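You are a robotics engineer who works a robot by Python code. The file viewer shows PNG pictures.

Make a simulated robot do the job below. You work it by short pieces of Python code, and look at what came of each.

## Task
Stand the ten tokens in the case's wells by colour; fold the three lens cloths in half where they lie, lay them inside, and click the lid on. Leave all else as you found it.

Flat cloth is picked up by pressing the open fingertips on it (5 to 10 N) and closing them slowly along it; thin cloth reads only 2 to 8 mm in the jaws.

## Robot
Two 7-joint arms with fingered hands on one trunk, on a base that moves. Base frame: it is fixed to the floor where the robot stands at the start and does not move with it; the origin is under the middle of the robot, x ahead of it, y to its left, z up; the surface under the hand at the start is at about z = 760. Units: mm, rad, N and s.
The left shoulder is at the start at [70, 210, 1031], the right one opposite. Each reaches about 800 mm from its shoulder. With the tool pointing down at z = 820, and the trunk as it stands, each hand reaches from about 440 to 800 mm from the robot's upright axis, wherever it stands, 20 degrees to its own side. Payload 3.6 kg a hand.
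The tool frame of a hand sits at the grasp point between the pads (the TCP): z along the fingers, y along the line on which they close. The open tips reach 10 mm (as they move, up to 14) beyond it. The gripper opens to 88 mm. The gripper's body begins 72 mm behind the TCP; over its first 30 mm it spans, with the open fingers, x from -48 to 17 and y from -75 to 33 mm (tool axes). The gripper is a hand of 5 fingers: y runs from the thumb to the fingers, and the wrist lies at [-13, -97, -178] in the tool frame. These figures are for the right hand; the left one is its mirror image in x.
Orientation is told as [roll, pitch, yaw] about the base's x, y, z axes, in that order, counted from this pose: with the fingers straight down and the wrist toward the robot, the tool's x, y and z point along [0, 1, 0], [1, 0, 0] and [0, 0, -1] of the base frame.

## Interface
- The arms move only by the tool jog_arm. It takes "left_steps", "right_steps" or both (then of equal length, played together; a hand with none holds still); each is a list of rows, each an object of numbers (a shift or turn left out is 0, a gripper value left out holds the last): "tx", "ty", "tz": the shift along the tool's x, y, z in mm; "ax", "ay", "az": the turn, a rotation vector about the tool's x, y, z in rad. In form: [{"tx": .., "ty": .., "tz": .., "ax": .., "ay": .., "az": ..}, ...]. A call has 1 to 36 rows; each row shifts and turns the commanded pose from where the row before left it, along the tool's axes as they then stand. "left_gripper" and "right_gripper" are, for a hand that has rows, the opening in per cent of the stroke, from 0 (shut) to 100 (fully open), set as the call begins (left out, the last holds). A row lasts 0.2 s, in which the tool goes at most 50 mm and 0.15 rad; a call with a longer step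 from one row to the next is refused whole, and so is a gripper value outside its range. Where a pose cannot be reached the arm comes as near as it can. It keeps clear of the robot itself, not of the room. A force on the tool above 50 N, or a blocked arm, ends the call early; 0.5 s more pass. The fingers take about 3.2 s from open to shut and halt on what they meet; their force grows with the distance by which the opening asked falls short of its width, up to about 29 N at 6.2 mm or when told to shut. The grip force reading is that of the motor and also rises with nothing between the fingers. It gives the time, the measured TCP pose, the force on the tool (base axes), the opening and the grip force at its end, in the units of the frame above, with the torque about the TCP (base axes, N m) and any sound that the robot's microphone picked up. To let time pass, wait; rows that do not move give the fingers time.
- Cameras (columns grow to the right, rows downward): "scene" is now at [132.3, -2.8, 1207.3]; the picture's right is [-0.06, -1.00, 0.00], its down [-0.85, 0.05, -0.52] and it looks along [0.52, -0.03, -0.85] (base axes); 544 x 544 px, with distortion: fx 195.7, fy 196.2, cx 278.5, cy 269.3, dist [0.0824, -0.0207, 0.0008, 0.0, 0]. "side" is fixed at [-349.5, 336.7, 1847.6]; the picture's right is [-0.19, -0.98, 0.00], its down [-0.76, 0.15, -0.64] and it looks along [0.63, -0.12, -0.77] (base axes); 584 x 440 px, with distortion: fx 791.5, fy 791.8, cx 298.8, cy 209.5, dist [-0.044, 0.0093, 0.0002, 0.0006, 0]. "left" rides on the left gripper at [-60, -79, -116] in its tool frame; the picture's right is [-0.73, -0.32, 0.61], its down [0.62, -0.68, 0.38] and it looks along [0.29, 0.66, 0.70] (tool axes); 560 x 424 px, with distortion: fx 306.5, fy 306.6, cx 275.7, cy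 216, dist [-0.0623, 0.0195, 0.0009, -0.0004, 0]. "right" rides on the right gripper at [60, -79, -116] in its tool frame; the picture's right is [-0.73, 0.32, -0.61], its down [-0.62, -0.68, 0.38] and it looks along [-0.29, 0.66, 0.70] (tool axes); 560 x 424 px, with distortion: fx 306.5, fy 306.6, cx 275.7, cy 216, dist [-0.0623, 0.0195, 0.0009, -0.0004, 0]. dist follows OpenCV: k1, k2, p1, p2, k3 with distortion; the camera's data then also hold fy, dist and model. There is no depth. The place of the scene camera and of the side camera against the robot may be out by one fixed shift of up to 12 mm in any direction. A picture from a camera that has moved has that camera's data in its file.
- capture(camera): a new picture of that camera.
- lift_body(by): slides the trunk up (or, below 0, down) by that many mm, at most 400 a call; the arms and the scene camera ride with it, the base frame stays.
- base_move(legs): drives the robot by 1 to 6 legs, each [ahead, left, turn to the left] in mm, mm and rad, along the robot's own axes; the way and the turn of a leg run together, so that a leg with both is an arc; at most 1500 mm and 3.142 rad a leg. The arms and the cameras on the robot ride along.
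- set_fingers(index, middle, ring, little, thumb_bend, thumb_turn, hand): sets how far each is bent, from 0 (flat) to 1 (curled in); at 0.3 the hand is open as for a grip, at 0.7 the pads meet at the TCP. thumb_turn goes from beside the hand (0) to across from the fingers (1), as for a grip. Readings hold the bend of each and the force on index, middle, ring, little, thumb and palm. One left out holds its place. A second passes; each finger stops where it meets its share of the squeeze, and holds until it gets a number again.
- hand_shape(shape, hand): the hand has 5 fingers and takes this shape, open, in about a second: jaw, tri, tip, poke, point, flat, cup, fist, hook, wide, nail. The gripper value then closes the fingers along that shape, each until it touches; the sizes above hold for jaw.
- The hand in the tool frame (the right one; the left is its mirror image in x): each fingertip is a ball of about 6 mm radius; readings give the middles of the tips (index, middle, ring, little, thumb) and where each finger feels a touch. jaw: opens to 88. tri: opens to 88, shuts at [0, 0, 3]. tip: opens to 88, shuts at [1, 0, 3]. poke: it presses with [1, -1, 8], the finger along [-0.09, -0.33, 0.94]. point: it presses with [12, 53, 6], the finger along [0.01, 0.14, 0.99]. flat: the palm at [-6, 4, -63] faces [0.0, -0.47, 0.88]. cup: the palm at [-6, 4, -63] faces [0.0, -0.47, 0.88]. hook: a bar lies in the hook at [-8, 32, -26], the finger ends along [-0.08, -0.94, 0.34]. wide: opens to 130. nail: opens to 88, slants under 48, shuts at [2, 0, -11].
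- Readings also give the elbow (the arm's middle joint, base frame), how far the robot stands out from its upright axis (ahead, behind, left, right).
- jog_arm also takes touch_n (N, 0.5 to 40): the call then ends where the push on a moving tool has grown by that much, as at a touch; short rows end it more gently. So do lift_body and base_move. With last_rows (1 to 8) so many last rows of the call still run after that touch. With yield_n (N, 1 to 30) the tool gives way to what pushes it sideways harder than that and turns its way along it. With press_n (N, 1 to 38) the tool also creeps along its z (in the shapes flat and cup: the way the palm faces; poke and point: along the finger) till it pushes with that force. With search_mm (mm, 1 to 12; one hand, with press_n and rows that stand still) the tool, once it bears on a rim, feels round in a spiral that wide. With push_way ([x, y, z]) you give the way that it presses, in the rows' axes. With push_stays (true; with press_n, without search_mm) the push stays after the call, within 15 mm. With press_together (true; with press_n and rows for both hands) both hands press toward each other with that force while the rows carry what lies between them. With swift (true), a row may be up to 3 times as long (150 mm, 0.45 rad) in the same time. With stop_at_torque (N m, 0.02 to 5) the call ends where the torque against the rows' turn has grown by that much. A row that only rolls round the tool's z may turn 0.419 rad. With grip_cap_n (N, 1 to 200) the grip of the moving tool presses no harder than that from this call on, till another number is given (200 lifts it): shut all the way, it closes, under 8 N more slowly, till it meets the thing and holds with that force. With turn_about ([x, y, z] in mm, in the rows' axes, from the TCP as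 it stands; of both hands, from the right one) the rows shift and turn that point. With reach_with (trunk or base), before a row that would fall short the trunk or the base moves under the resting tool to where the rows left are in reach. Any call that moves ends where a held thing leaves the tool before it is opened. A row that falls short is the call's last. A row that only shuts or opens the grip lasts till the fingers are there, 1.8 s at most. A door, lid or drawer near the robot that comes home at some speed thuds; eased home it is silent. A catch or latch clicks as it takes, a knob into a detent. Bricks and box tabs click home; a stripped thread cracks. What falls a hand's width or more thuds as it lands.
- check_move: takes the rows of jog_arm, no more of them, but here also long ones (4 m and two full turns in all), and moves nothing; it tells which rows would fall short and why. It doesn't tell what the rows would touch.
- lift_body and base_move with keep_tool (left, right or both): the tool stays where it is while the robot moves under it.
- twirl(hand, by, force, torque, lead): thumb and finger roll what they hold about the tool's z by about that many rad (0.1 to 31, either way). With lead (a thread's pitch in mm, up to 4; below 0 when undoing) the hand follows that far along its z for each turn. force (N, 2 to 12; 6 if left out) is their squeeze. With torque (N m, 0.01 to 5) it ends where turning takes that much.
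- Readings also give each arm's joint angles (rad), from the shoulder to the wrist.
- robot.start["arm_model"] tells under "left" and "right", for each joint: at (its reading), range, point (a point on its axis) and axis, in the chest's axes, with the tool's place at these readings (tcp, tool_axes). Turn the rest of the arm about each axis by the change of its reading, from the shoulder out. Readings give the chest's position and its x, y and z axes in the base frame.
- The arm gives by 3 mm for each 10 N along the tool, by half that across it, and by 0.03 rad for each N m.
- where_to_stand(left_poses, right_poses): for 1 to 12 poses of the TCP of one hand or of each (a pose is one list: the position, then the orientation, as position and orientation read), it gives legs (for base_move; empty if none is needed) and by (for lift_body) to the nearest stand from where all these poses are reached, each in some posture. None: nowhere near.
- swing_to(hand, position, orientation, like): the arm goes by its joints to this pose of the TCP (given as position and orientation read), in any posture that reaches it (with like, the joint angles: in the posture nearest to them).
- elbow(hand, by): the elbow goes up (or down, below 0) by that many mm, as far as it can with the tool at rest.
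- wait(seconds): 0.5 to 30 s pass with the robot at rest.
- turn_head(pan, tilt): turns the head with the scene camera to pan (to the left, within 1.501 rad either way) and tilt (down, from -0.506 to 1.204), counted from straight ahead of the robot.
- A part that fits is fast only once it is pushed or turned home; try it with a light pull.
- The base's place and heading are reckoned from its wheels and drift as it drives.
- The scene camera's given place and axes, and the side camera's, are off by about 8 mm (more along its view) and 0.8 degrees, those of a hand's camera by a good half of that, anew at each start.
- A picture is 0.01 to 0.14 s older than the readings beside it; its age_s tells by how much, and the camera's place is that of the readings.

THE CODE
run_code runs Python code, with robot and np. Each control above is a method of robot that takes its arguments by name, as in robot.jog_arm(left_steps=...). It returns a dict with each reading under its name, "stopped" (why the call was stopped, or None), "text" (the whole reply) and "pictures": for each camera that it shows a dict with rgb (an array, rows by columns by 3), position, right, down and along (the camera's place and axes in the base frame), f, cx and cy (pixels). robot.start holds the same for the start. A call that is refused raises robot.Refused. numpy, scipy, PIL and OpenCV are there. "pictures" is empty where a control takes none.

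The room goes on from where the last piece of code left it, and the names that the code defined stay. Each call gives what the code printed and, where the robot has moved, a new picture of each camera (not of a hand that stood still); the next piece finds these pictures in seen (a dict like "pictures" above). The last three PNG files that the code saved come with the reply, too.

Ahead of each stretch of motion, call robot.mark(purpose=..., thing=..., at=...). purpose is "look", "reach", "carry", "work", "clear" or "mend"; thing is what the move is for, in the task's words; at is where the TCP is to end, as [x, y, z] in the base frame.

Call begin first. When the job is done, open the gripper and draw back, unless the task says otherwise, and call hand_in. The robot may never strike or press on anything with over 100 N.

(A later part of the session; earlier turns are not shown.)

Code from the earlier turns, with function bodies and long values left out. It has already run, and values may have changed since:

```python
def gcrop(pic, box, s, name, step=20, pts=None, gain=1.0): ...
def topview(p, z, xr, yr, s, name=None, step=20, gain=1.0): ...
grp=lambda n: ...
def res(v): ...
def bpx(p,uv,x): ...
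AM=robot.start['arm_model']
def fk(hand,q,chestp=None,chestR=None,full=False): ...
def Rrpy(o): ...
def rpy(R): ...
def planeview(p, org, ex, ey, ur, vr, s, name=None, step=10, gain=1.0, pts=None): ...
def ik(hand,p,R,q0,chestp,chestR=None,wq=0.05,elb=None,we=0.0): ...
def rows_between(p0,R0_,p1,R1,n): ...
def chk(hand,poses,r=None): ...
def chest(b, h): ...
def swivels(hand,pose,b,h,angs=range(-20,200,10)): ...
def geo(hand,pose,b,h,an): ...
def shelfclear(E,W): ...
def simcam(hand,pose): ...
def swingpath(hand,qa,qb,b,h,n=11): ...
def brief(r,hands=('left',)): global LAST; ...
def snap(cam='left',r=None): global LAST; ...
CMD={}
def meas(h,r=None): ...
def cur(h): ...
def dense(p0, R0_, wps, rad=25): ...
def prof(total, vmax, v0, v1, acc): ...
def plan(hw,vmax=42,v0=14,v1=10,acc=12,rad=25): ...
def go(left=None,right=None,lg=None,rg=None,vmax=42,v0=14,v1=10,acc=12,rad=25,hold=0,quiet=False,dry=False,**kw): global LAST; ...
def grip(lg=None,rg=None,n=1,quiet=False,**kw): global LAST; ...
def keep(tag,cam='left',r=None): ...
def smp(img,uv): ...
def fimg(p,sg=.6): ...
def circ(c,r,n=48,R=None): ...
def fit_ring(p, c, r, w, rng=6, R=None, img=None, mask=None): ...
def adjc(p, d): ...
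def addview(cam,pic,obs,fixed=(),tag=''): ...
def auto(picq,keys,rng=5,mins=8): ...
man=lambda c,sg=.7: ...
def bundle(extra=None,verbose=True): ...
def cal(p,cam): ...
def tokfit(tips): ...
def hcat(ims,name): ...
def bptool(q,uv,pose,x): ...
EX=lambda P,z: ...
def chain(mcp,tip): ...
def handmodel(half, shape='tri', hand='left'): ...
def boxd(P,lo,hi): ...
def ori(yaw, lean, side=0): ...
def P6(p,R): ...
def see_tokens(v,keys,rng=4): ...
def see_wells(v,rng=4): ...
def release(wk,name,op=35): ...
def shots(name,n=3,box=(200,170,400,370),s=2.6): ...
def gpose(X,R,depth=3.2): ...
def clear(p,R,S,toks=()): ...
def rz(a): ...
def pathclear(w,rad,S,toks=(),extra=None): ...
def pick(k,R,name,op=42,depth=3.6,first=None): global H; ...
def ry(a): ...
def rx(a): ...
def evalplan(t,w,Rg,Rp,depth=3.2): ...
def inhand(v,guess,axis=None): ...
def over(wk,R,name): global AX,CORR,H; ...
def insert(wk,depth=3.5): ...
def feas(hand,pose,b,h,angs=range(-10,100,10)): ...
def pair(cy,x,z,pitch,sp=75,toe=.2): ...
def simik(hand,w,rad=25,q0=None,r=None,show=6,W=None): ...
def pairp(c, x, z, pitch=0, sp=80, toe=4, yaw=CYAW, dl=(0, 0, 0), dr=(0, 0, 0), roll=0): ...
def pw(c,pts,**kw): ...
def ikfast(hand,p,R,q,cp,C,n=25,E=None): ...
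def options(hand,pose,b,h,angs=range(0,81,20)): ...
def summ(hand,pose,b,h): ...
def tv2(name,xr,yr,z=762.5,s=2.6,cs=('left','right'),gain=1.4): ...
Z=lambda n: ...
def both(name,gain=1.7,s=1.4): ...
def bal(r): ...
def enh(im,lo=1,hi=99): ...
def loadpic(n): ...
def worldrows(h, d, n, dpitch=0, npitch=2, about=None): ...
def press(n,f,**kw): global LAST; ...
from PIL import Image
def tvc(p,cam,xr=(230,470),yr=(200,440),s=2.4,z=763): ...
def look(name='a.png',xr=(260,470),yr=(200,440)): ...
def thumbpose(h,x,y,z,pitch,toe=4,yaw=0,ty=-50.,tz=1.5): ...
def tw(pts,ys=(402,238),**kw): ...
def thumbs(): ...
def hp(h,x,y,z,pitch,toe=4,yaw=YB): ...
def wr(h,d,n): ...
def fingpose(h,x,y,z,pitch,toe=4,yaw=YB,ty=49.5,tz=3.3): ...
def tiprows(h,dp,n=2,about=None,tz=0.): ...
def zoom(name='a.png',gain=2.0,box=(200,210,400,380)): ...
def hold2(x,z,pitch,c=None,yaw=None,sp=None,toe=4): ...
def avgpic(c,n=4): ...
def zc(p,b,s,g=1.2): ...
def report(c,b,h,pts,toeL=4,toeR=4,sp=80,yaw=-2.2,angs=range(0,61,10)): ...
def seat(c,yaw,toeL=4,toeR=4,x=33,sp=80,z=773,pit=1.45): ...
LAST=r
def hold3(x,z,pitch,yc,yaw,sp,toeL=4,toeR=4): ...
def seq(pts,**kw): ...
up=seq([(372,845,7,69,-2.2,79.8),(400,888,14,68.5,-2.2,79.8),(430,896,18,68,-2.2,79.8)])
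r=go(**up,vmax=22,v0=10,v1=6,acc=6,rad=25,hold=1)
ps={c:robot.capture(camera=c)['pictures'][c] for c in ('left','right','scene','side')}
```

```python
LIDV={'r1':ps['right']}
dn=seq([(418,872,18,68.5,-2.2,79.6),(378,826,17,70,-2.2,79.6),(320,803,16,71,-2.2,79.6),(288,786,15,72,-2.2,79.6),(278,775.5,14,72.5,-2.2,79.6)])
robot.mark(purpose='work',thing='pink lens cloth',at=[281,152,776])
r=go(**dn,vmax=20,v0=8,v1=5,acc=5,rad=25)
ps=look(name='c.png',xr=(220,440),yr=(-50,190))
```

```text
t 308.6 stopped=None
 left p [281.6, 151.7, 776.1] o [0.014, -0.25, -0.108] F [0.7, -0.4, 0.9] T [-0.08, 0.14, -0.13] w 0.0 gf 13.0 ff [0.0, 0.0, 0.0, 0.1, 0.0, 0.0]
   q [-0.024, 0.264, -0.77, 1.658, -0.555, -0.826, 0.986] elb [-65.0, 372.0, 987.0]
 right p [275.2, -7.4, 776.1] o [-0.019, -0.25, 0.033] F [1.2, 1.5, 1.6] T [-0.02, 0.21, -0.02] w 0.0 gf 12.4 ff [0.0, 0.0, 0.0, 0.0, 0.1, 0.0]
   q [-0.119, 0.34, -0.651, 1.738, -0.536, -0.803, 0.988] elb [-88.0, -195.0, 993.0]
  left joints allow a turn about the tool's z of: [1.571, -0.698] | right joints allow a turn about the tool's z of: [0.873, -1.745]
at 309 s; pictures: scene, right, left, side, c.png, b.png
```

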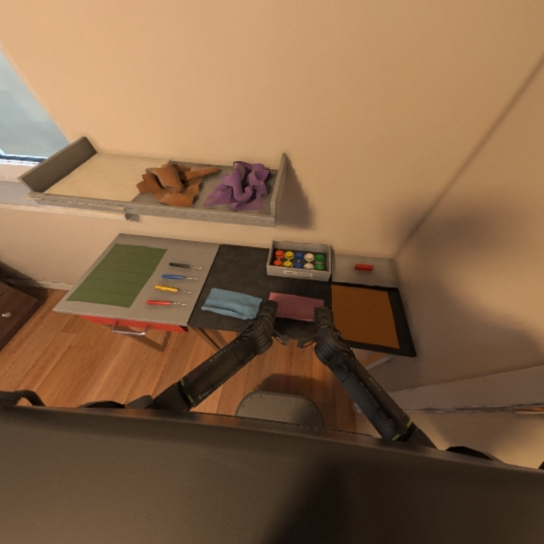

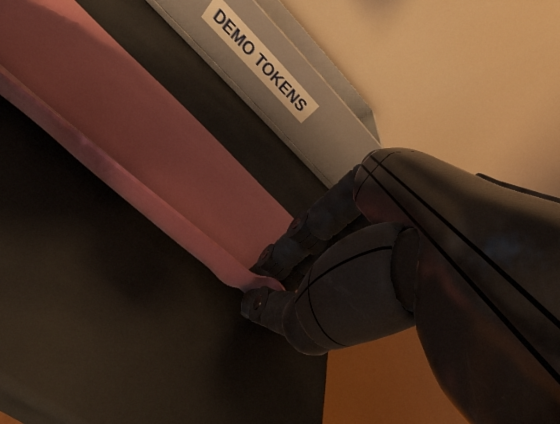

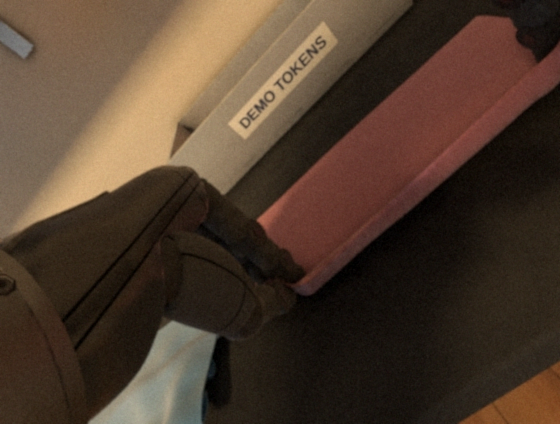

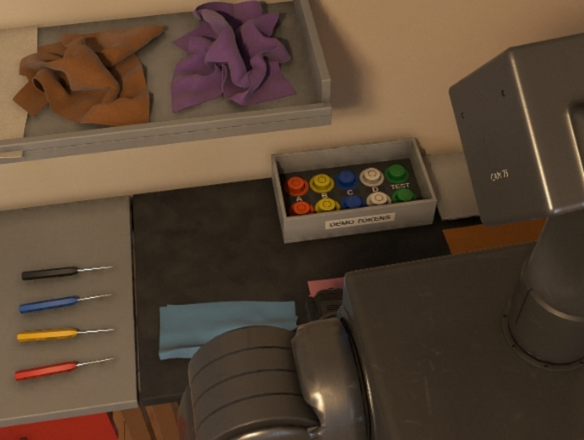

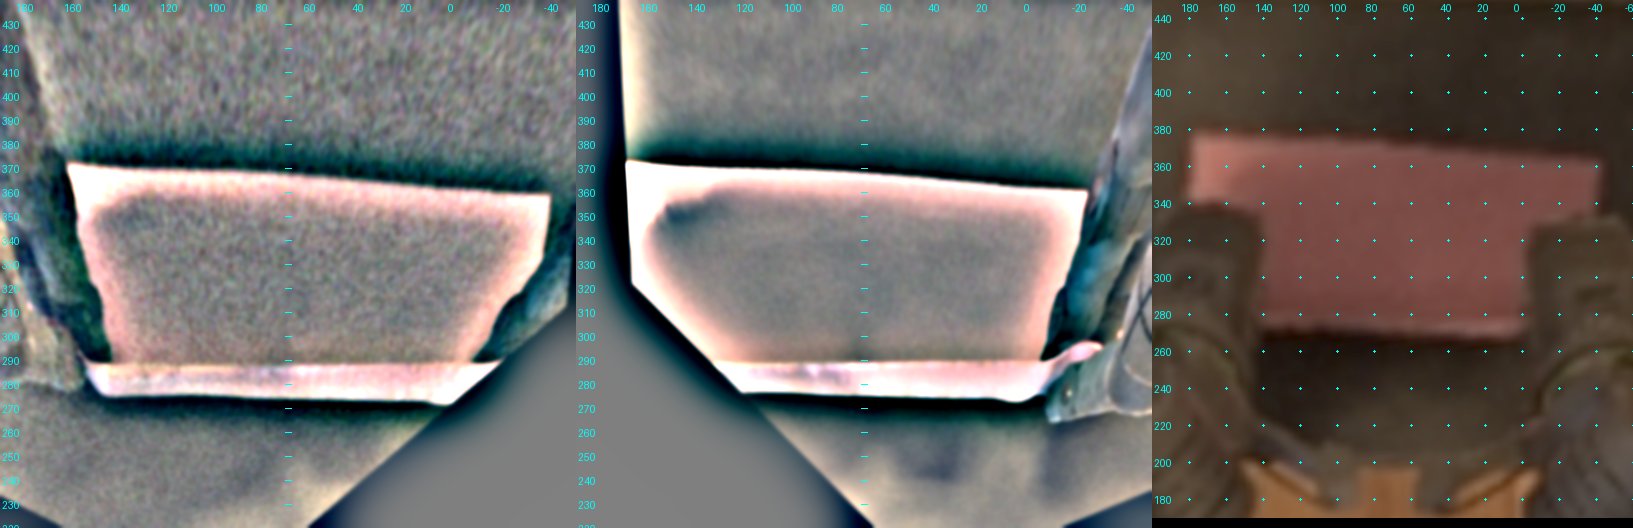

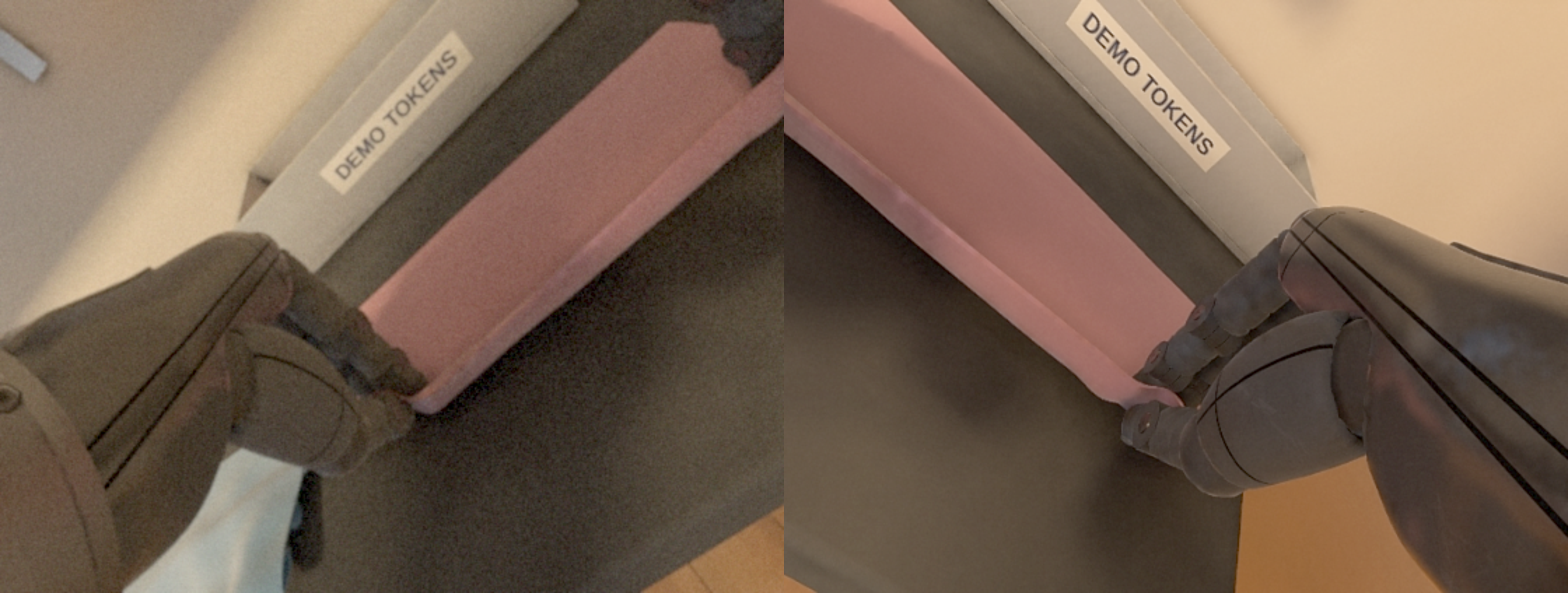

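```python
robot.mark(purpose='clear',thing='pink lens cloth',at=[300,152,810])
r=go(**seq([(270,776,13,72.8,-2.2,79.6)]),lg=100,rg=100,vmax=2.2,v0=2,v1=2,acc=1,quiet=True)
r=go(**seq([(268,800,9,72.8,-2.2,79.6),(296,808,0,72,-2.2,79.6)]),vmax=12,v0=6,v1=5,acc=5,rad=12)
ps=look(name='c.png',xr=(220,440),yr=(-50,190))
pr_=avgpic('right'); pl_=avgpic('left')
hcat([zc(pl_,(240,0,560,424),2.2),zc(pr_,(0,0,320,424),2.2)],'a.png')
```

```text
t 312.1 stopped=None
 left p [299.4, 151.8, 808.5] o [-0.002, -0.002, -0.105] F [0.2, 0.9, 0.3] T [-0.14, 0.05, -0.08] w 83.5 gf 0.1 ff [0.1, 0.1, 0.0, 0.0, 0.1, 0.1]
   q [0.143, 0.262, -0.754, 1.724, -0.131, -1.141, 0.74] elb [-14.0, 372.0, 993.0]
 right p [293.3, -8.3, 808.6] o [0.002, 0.0, 0.028] F [0.0, -0.2, 0.0] T [0.01, 0.01, 0.02] w 87.1 gf 0.0 ff [0.0, 0.0, 0.0, 0.0, 0.0, 0.1]
   q [0.063, 0.375, -0.66, 1.813, -0.094, -1.127, 0.759] elb [-35.0, -205.0, 999.0]
  left joints allow a turn about the tool's z of: [3.142, -0.698] | right joints allow a turn about the tool's z of: [0.698, -3.84]
at 312 s; pictures: scene, right, left, side, c.png, b.png, a.png
```

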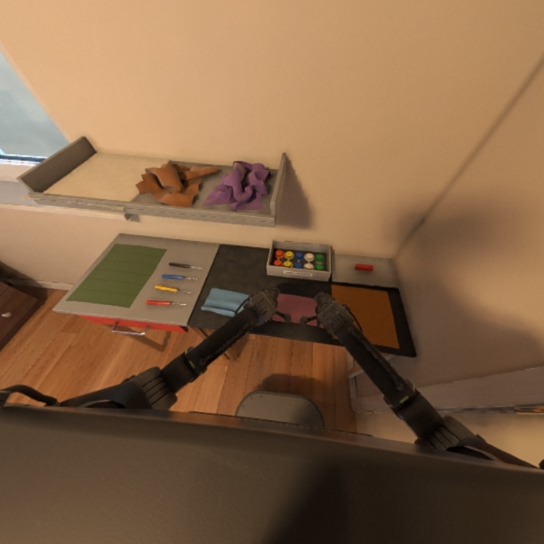

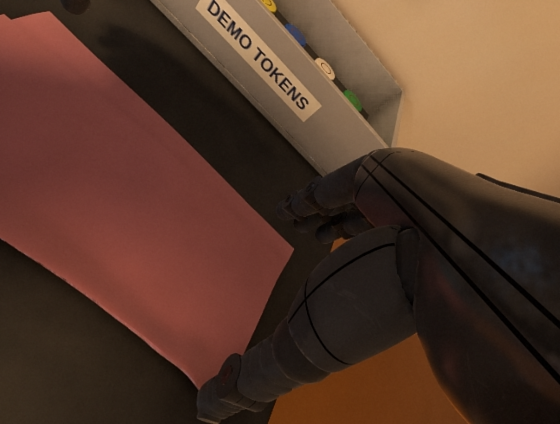

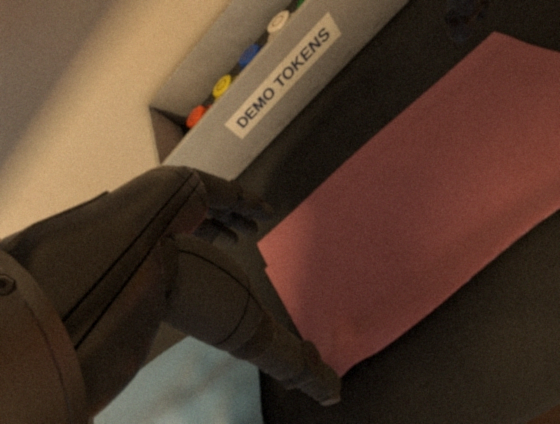

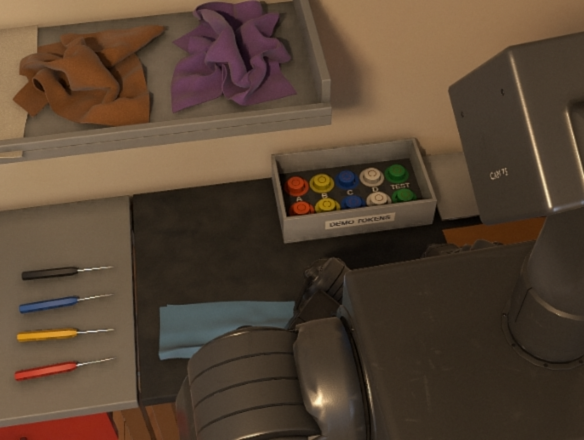

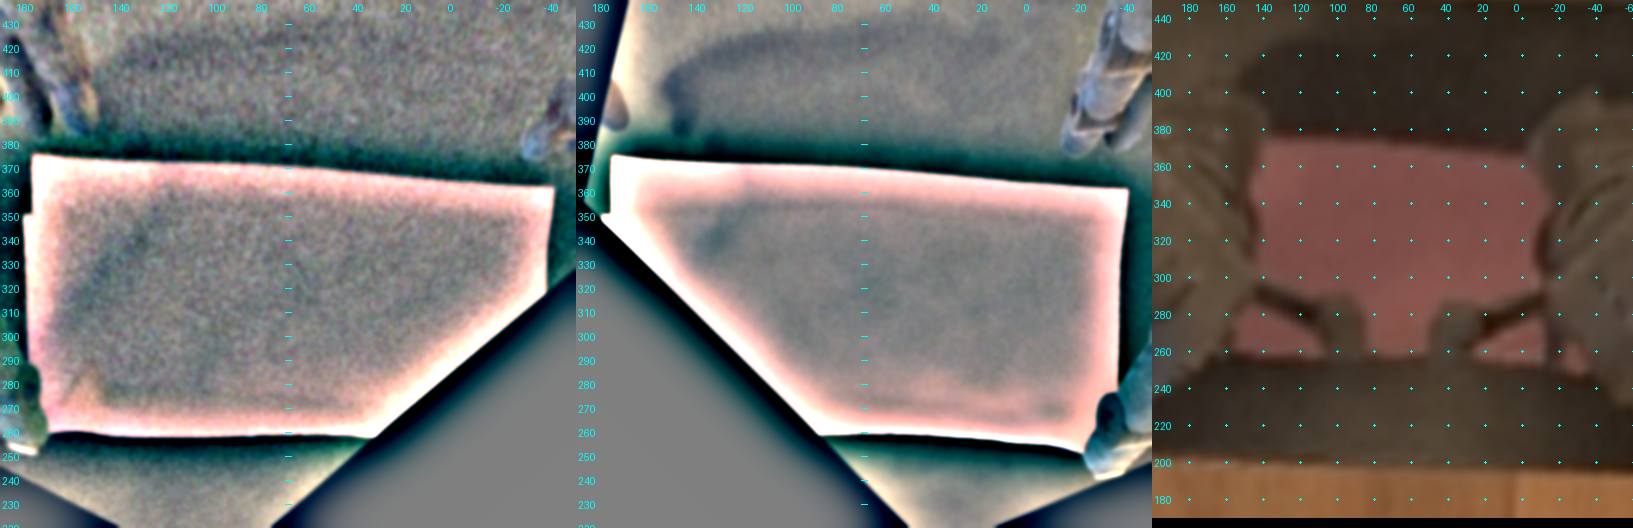

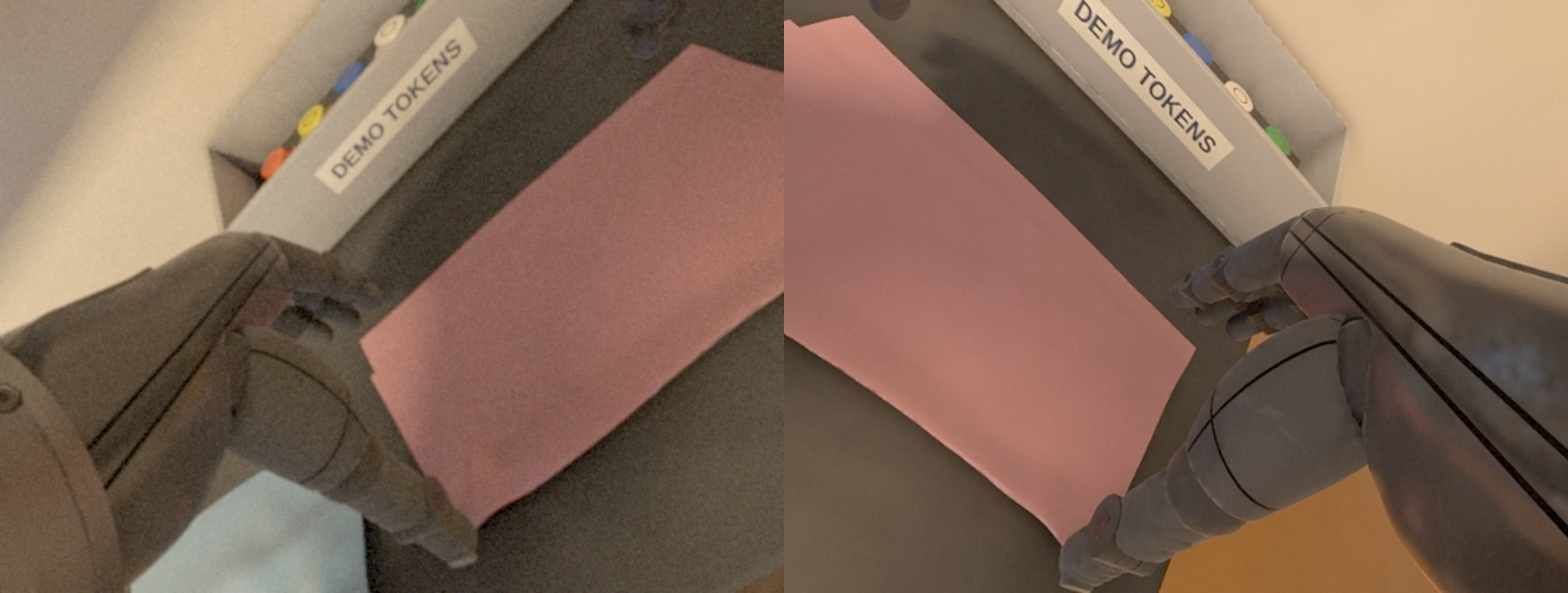

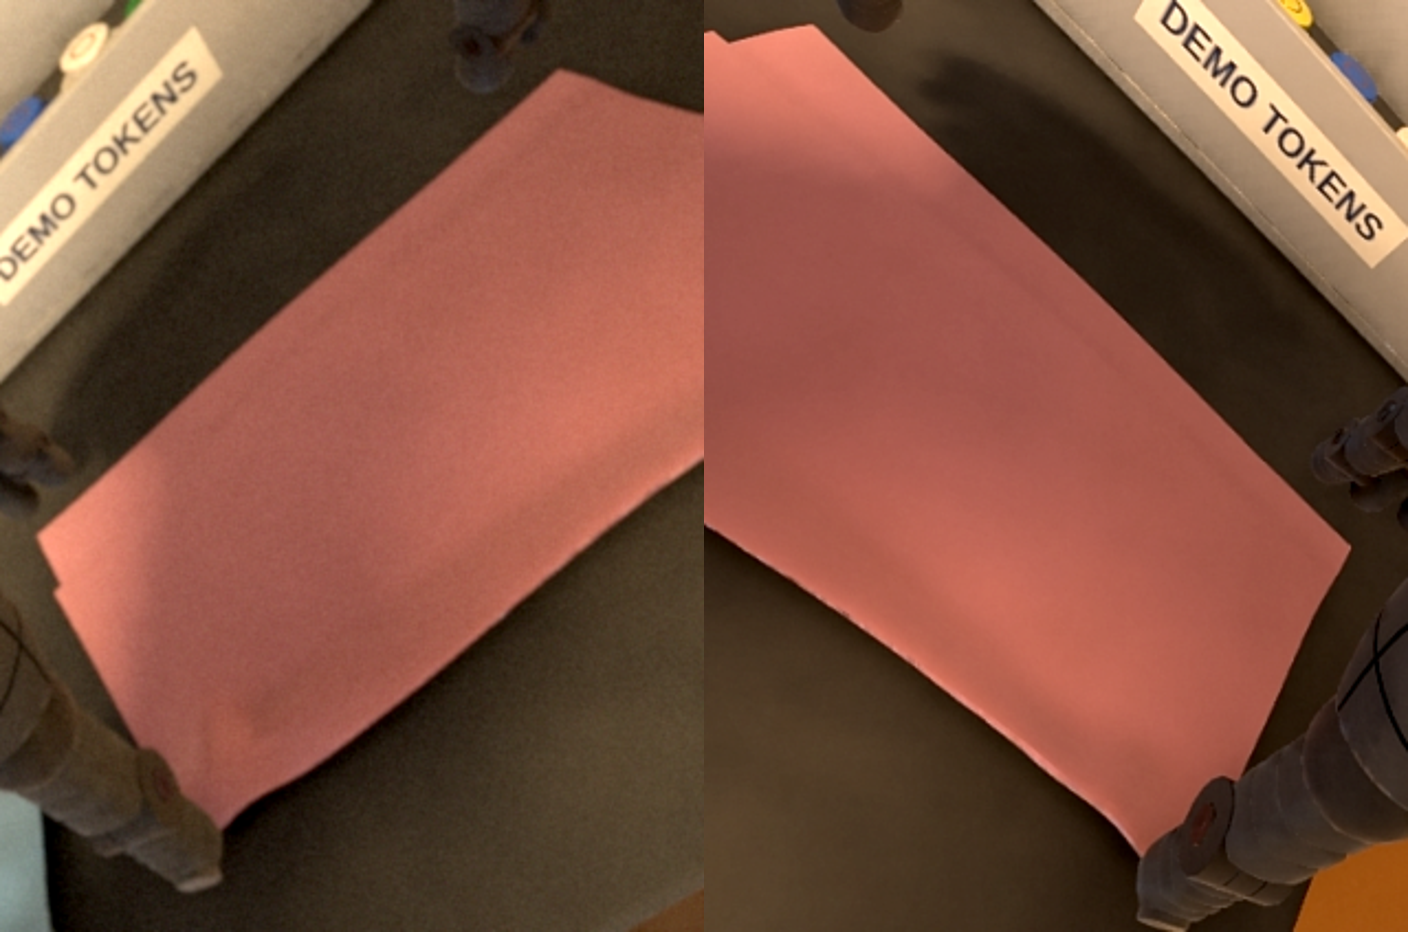

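```python
robot.mark(purpose='work',thing='pink lens cloth',at=[310,152,775])
w=dict(left=[fingpose('left',334,146,772,-6,toe=4,yaw=-2.2)],right=[fingpose('right',333,-7,772,-6,toe=4,yaw=-2.2)])
r=go(**w,vmax=14,v0=8,v1=4,acc=5,quiet=True)
B0={h:(np.array(r[h+'_contact_force']),np.array(r[h+'_wrist_torque'])) for h in ('left','right')}
l=wr('left',(0,0,-4.6),2)+wr('left',(26,-1,0),6)
rr=wr('right',(0,0,-4.6),2)+wr('right',(12,-0.5,0),6)
o=press(3,2.5,l=l,r=rr)
T=thumbs()
ps=look(name='c.png',xr=(220,440),yr=(-50,190))
pr_=avgpic('right'); pl_=avgpic('left')
hcat([zc(pl_,(240,0,560,424),2.2),zc(pr_,(0,0,320,424),2.2)],'a.png')
```

```text
left z 775.5 pitch 0.099 F [-0.9 -0.6  2.7] T [ 0.04 -0.13  0.  ] w 85.3 gf 0.0 tips [ 49.    2.1  50.5   2.6  49.3  -0.1 -49.6   1.4] [0.0, 0.0, 0.0, 0.0, 0.0, 0.1]
right z 775.6 pitch 0.101 F [-1.7 -0.7  1.7] T [ 0.08 -0.24  0.  ] w 86.4 gf 0.0 tips [ 48.3   3.2  49.7   3.2  50.5  -0.1 -49.7   1.1] [0.0, 0.0, 0.0, 0.0, 0.0, 0.0]
left TCP [310.7 149.7 775.5] thumb [261.6 155.7 779. ] index [358.5 139.9 768.6] middle [361.5 155.2 767.9]
right TCP [295.5  -9.4 775.6] thumb [246.  -11.1 779.5] index [343.1  -3.  767.6] middle [344.9 -17.4 767.3]
at 316 s; pictures: scene, right, left, side, c.png, b.png, a.png
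```

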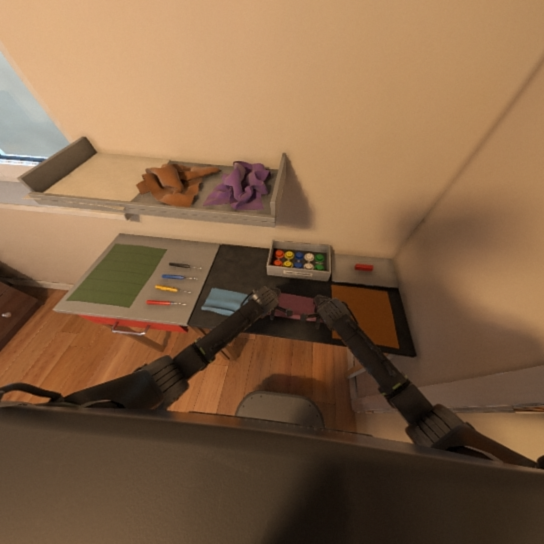

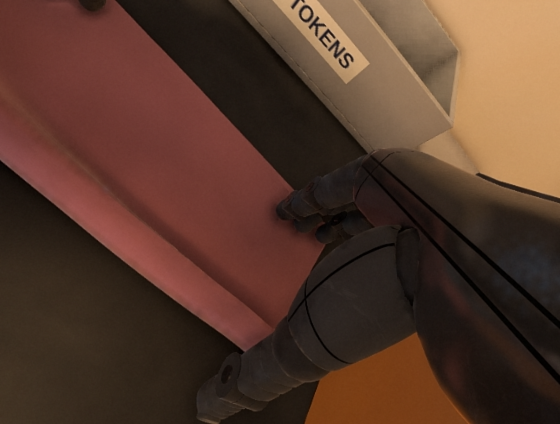

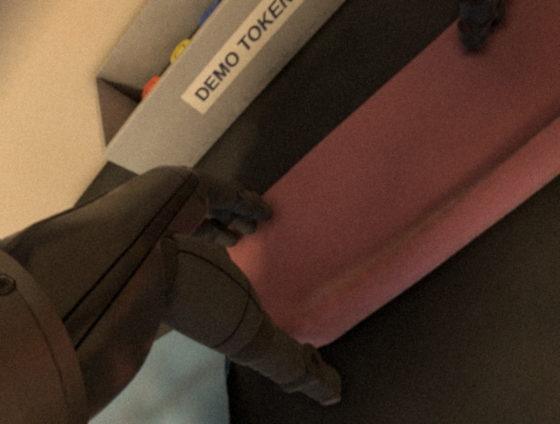

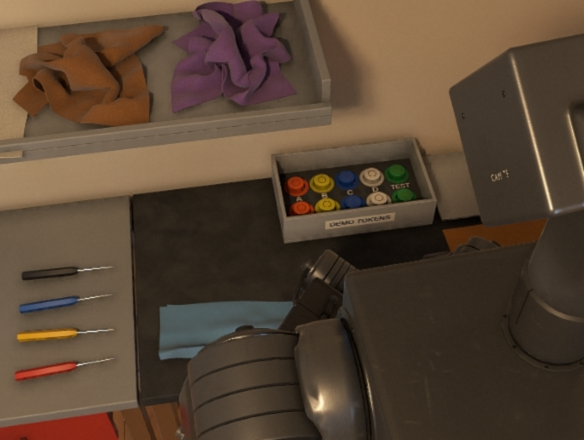

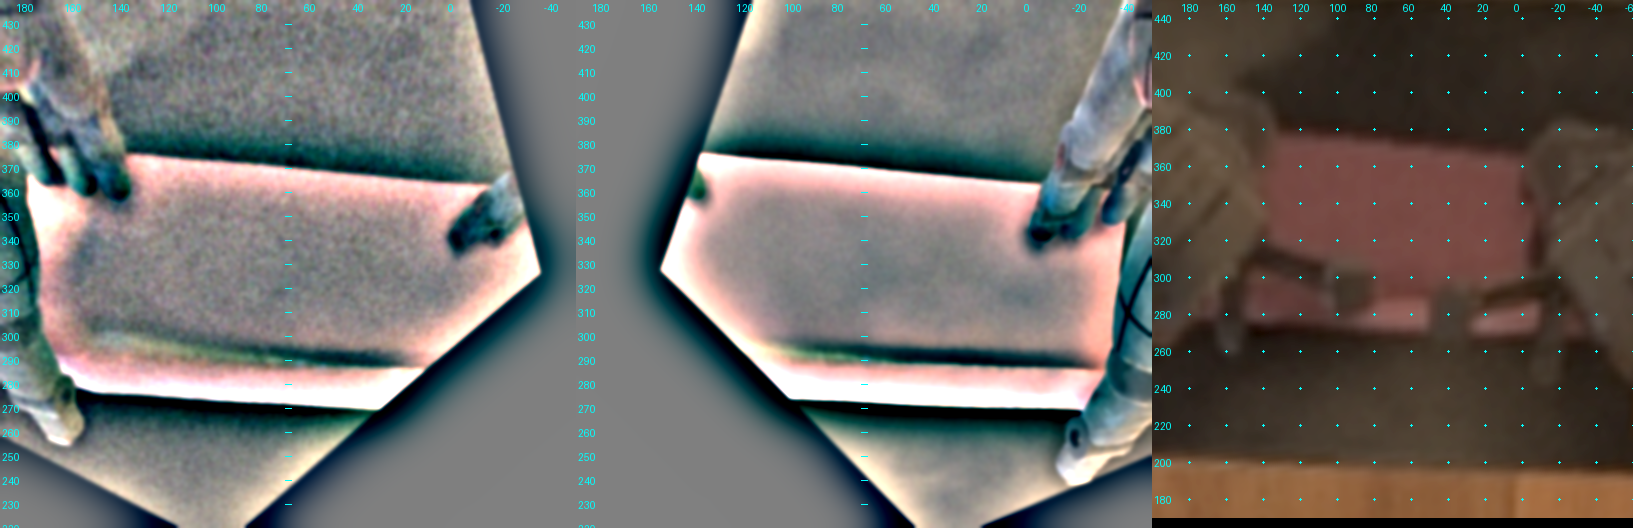

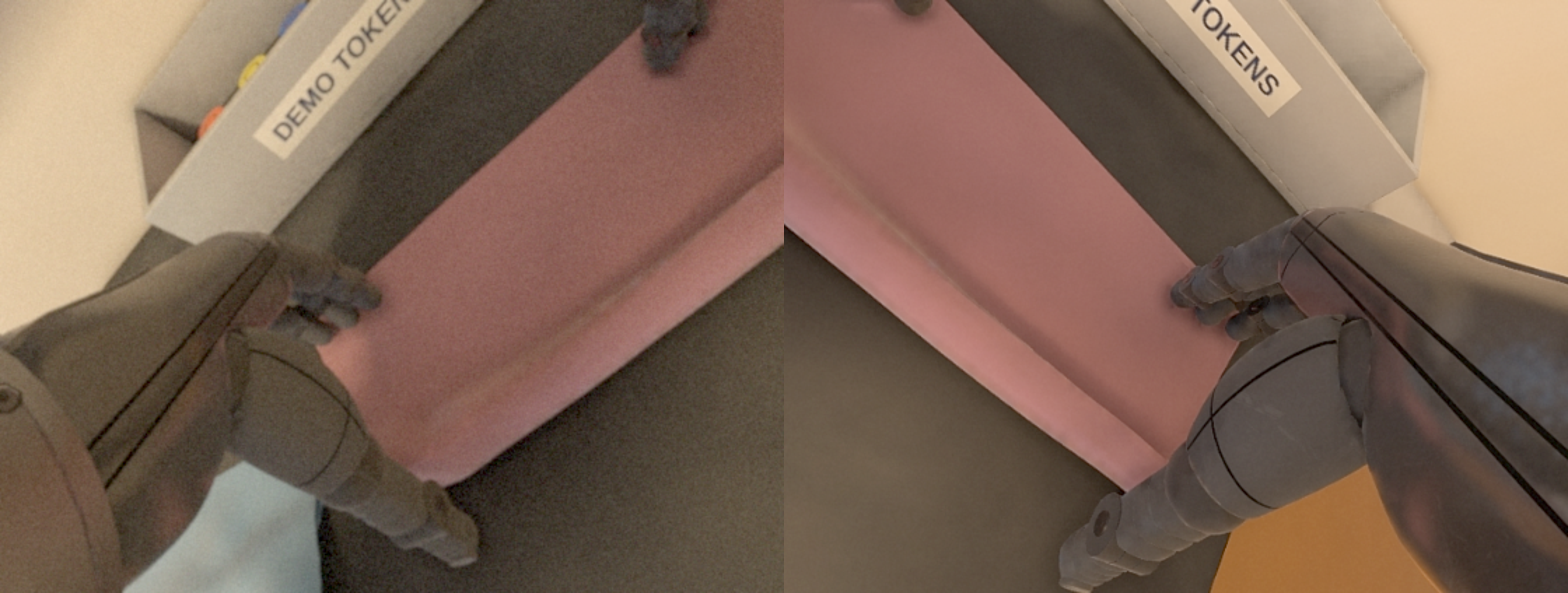

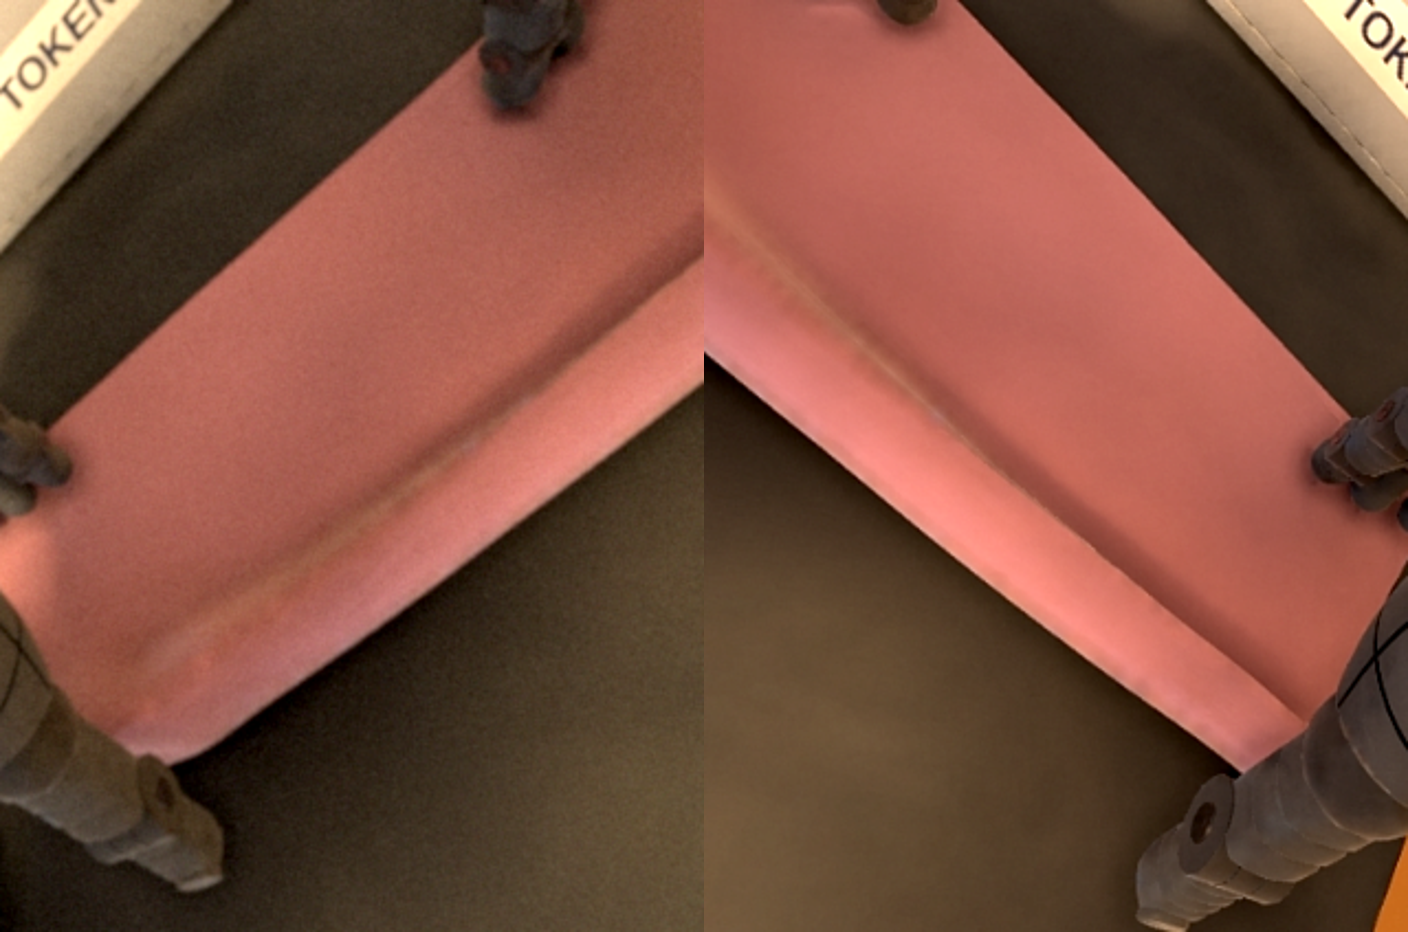

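```python
psc=robot.capture(camera='scene')['pictures']['scene']; Cs=cal(psc,'scene')
topview(Cs,762.5,(150,640),(-380,-20),2.2,'a.png',20,1.4)
gcrop(psc,(300,200,544,480),3.5,'b.png',20,gain=1.4)
print(np.array(AM['left']['range'])); print(np.array(AM['right']['range']))
```

```text
[[-1.2  3. ]
 [-0.4  2.6]
 [-2.6  2.6]
 [ 0.   2.5]
 [-2.9  2.9]
 [-1.4  1.4]
 [-3.   3. ]]
[[-1.2  3. ]
 [-0.4  2.6]
 [-2.6  2.6]
 [ 0.   2.5]
 [-2.9  2.9]
 [-1.4  1.4]
 [-3.   3. ]]
at 316 s; pictures: a.png, b.png
```

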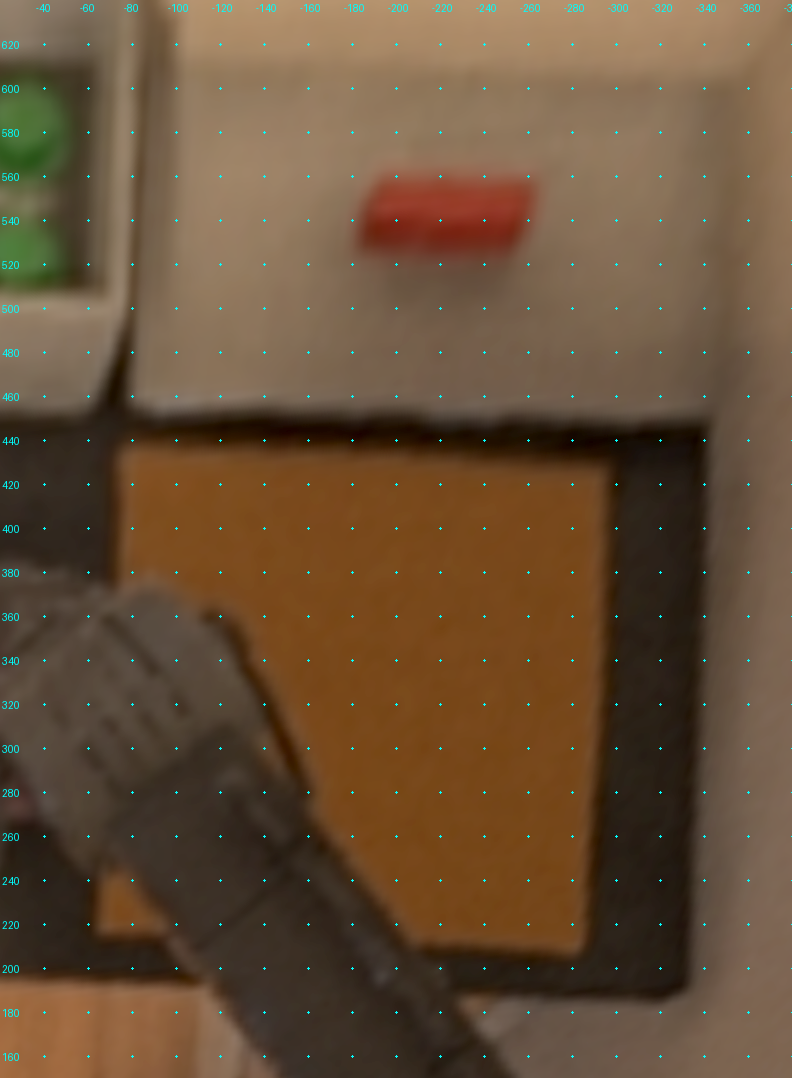

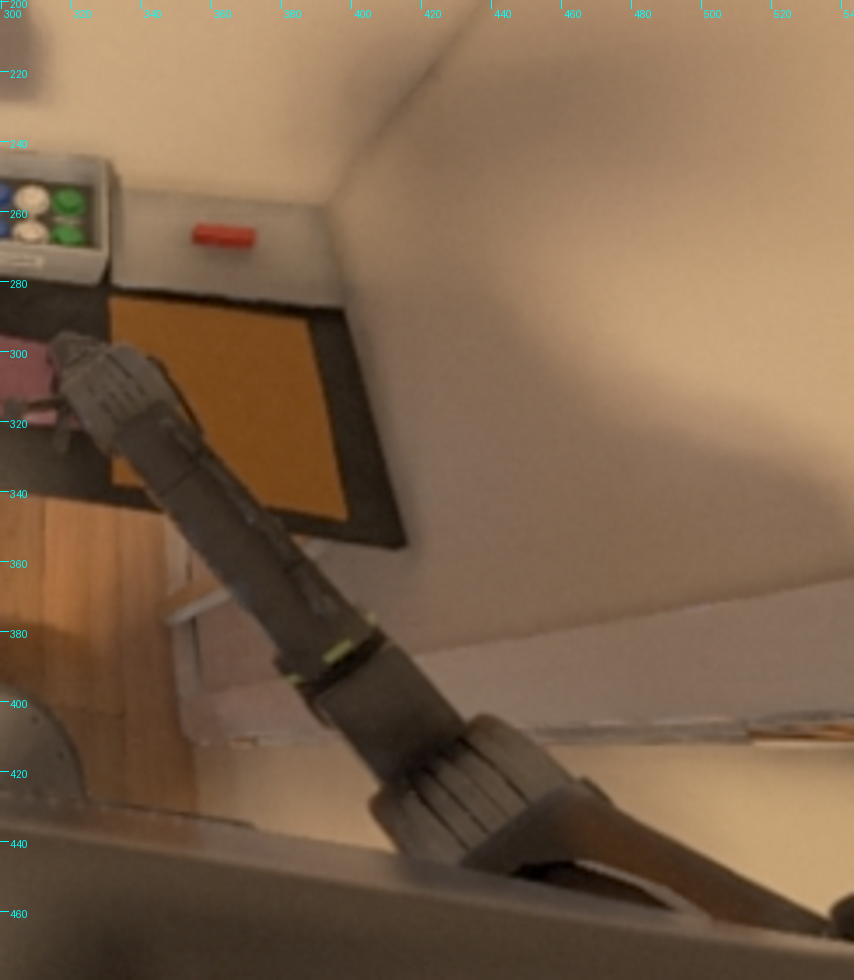

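```python
import inspect
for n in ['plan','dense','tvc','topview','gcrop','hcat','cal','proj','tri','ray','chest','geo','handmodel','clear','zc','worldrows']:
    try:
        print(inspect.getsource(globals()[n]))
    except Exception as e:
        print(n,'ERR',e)
ps={c:avgpic(c) for c in ('side','scene','left','right')}
Image.fromarray(ps['side']['rgb']).resize((1168,880),Image.BICUBIC).save('a.png')
Image.fromarray(ps['scene']['rgb']).resize((1088,1088),Image.BICUBIC).save('b.png')
brief(LAST,('left','right'))
print(LAST['text'])
```

```text
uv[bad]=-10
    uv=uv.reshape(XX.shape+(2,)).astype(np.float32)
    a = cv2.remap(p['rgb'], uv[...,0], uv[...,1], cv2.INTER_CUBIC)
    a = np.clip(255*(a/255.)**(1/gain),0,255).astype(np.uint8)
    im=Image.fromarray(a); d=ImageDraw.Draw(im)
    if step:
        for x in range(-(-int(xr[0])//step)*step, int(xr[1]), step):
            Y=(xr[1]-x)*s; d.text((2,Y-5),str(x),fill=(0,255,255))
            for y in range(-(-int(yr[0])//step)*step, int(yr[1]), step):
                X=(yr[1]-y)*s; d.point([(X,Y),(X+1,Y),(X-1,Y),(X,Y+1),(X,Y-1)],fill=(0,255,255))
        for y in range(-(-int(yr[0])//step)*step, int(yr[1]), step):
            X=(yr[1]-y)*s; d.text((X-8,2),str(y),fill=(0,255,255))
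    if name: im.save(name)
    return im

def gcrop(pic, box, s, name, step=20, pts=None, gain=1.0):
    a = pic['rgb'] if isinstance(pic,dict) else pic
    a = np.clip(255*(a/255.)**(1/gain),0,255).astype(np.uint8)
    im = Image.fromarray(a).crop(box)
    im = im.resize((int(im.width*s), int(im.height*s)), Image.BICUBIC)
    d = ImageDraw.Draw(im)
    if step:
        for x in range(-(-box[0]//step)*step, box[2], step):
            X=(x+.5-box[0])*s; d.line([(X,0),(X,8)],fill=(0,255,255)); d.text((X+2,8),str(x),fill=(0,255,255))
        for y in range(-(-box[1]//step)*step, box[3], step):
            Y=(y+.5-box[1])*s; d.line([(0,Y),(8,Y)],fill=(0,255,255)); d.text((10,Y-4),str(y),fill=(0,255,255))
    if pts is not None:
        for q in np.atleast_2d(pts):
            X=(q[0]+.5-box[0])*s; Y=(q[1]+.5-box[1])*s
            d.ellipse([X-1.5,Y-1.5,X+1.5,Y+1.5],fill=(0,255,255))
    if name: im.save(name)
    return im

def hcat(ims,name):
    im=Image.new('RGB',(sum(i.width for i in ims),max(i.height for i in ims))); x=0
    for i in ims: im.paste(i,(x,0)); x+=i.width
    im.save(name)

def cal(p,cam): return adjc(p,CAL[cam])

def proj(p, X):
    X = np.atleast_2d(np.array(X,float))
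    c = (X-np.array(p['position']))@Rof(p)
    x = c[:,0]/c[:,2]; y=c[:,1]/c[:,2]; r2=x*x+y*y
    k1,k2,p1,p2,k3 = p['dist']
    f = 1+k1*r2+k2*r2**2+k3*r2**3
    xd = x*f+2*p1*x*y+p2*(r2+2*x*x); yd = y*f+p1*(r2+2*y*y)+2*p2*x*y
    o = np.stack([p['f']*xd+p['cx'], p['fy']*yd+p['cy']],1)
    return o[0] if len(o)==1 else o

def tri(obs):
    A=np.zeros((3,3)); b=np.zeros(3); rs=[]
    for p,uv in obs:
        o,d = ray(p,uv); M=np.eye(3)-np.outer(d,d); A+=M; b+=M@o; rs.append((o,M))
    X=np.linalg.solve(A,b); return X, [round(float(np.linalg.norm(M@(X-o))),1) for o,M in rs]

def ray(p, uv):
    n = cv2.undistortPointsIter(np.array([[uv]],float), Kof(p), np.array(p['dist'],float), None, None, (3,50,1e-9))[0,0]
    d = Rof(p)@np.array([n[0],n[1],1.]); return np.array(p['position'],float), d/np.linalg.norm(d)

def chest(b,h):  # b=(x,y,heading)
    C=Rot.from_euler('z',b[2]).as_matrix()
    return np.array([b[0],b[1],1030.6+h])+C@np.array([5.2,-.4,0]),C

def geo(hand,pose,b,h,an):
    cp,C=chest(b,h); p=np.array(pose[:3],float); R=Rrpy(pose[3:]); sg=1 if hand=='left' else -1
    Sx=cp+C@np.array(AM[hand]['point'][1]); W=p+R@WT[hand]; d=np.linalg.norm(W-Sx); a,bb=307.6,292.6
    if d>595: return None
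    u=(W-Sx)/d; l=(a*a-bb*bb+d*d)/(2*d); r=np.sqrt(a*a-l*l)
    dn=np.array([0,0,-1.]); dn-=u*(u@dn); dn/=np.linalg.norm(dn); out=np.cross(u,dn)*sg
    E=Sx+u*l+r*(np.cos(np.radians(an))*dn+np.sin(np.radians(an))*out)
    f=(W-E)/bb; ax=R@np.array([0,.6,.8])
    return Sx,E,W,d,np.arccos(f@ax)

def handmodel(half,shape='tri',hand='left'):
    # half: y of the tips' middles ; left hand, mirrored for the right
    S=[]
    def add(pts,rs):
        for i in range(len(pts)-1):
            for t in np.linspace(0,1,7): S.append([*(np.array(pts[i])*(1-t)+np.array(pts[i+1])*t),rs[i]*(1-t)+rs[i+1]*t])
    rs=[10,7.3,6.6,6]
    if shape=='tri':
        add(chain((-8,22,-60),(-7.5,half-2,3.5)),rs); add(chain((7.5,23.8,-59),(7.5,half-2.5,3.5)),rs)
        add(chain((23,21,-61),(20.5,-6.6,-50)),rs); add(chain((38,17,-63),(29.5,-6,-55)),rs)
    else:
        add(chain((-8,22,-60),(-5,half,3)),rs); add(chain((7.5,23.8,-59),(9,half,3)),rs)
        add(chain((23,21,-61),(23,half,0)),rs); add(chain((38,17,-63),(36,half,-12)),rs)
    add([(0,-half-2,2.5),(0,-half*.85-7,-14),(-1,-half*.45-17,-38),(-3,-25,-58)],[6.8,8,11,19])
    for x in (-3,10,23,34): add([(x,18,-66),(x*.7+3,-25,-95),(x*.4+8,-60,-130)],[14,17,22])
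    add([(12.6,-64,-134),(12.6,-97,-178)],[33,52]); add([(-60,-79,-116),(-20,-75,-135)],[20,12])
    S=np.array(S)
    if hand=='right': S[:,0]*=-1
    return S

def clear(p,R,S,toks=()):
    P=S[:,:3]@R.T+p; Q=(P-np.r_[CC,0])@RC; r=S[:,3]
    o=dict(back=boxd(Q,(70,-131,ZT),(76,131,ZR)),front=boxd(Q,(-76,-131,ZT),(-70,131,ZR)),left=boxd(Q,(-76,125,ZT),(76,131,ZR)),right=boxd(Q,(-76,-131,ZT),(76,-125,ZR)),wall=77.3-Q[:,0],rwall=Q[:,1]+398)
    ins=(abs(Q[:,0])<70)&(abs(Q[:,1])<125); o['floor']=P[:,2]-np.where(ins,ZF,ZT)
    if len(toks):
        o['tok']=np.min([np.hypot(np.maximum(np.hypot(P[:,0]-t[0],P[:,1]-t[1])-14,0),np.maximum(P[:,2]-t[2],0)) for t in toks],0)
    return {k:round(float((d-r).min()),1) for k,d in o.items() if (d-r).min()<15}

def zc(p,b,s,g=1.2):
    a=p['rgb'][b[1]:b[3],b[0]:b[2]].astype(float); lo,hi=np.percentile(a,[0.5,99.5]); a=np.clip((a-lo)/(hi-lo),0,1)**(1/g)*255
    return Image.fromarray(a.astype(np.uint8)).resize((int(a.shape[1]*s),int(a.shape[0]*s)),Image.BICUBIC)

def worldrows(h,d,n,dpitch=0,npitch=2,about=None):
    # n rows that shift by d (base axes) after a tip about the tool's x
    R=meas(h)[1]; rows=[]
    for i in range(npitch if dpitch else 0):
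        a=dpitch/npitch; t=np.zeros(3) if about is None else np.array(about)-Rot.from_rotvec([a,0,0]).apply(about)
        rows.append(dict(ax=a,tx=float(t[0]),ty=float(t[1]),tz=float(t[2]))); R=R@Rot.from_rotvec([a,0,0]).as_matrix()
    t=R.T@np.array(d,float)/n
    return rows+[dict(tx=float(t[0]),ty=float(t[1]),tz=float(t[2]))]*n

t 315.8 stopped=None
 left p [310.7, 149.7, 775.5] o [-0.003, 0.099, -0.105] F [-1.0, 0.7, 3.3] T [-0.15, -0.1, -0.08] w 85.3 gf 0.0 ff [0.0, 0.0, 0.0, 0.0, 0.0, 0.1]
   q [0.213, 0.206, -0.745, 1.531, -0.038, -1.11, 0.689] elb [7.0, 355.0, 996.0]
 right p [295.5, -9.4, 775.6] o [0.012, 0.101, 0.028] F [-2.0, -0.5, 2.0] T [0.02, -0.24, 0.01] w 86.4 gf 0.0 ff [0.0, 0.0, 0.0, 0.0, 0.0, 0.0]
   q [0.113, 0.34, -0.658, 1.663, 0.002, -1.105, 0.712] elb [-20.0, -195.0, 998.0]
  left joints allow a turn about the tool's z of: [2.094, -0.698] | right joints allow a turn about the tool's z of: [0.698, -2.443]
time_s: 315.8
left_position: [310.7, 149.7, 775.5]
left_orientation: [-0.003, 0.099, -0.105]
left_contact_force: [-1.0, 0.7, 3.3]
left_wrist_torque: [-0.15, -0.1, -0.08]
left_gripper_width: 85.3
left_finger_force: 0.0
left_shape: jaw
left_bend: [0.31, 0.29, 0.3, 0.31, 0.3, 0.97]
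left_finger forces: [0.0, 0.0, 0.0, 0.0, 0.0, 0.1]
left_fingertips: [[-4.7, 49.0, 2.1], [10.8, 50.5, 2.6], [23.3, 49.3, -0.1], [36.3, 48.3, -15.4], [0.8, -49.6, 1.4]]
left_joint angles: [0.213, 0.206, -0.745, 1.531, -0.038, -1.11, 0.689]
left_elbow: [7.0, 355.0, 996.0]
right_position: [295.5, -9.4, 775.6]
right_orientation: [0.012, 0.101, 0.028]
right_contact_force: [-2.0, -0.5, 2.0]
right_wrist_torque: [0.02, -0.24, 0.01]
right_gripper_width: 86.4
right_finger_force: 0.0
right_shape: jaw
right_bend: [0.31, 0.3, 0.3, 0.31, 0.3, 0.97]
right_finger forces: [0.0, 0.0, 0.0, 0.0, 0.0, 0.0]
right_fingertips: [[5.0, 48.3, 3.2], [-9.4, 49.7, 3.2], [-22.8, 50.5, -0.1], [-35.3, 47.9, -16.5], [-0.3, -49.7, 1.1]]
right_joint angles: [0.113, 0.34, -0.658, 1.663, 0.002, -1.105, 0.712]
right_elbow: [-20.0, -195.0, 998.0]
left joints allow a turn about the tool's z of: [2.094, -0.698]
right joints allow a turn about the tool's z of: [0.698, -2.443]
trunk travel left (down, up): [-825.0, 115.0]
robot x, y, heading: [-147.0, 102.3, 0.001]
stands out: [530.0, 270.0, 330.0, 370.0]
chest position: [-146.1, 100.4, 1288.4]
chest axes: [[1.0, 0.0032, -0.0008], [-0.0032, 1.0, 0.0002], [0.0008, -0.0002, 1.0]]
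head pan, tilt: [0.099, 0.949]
at 316 s; pictures: a.png, b.png
```

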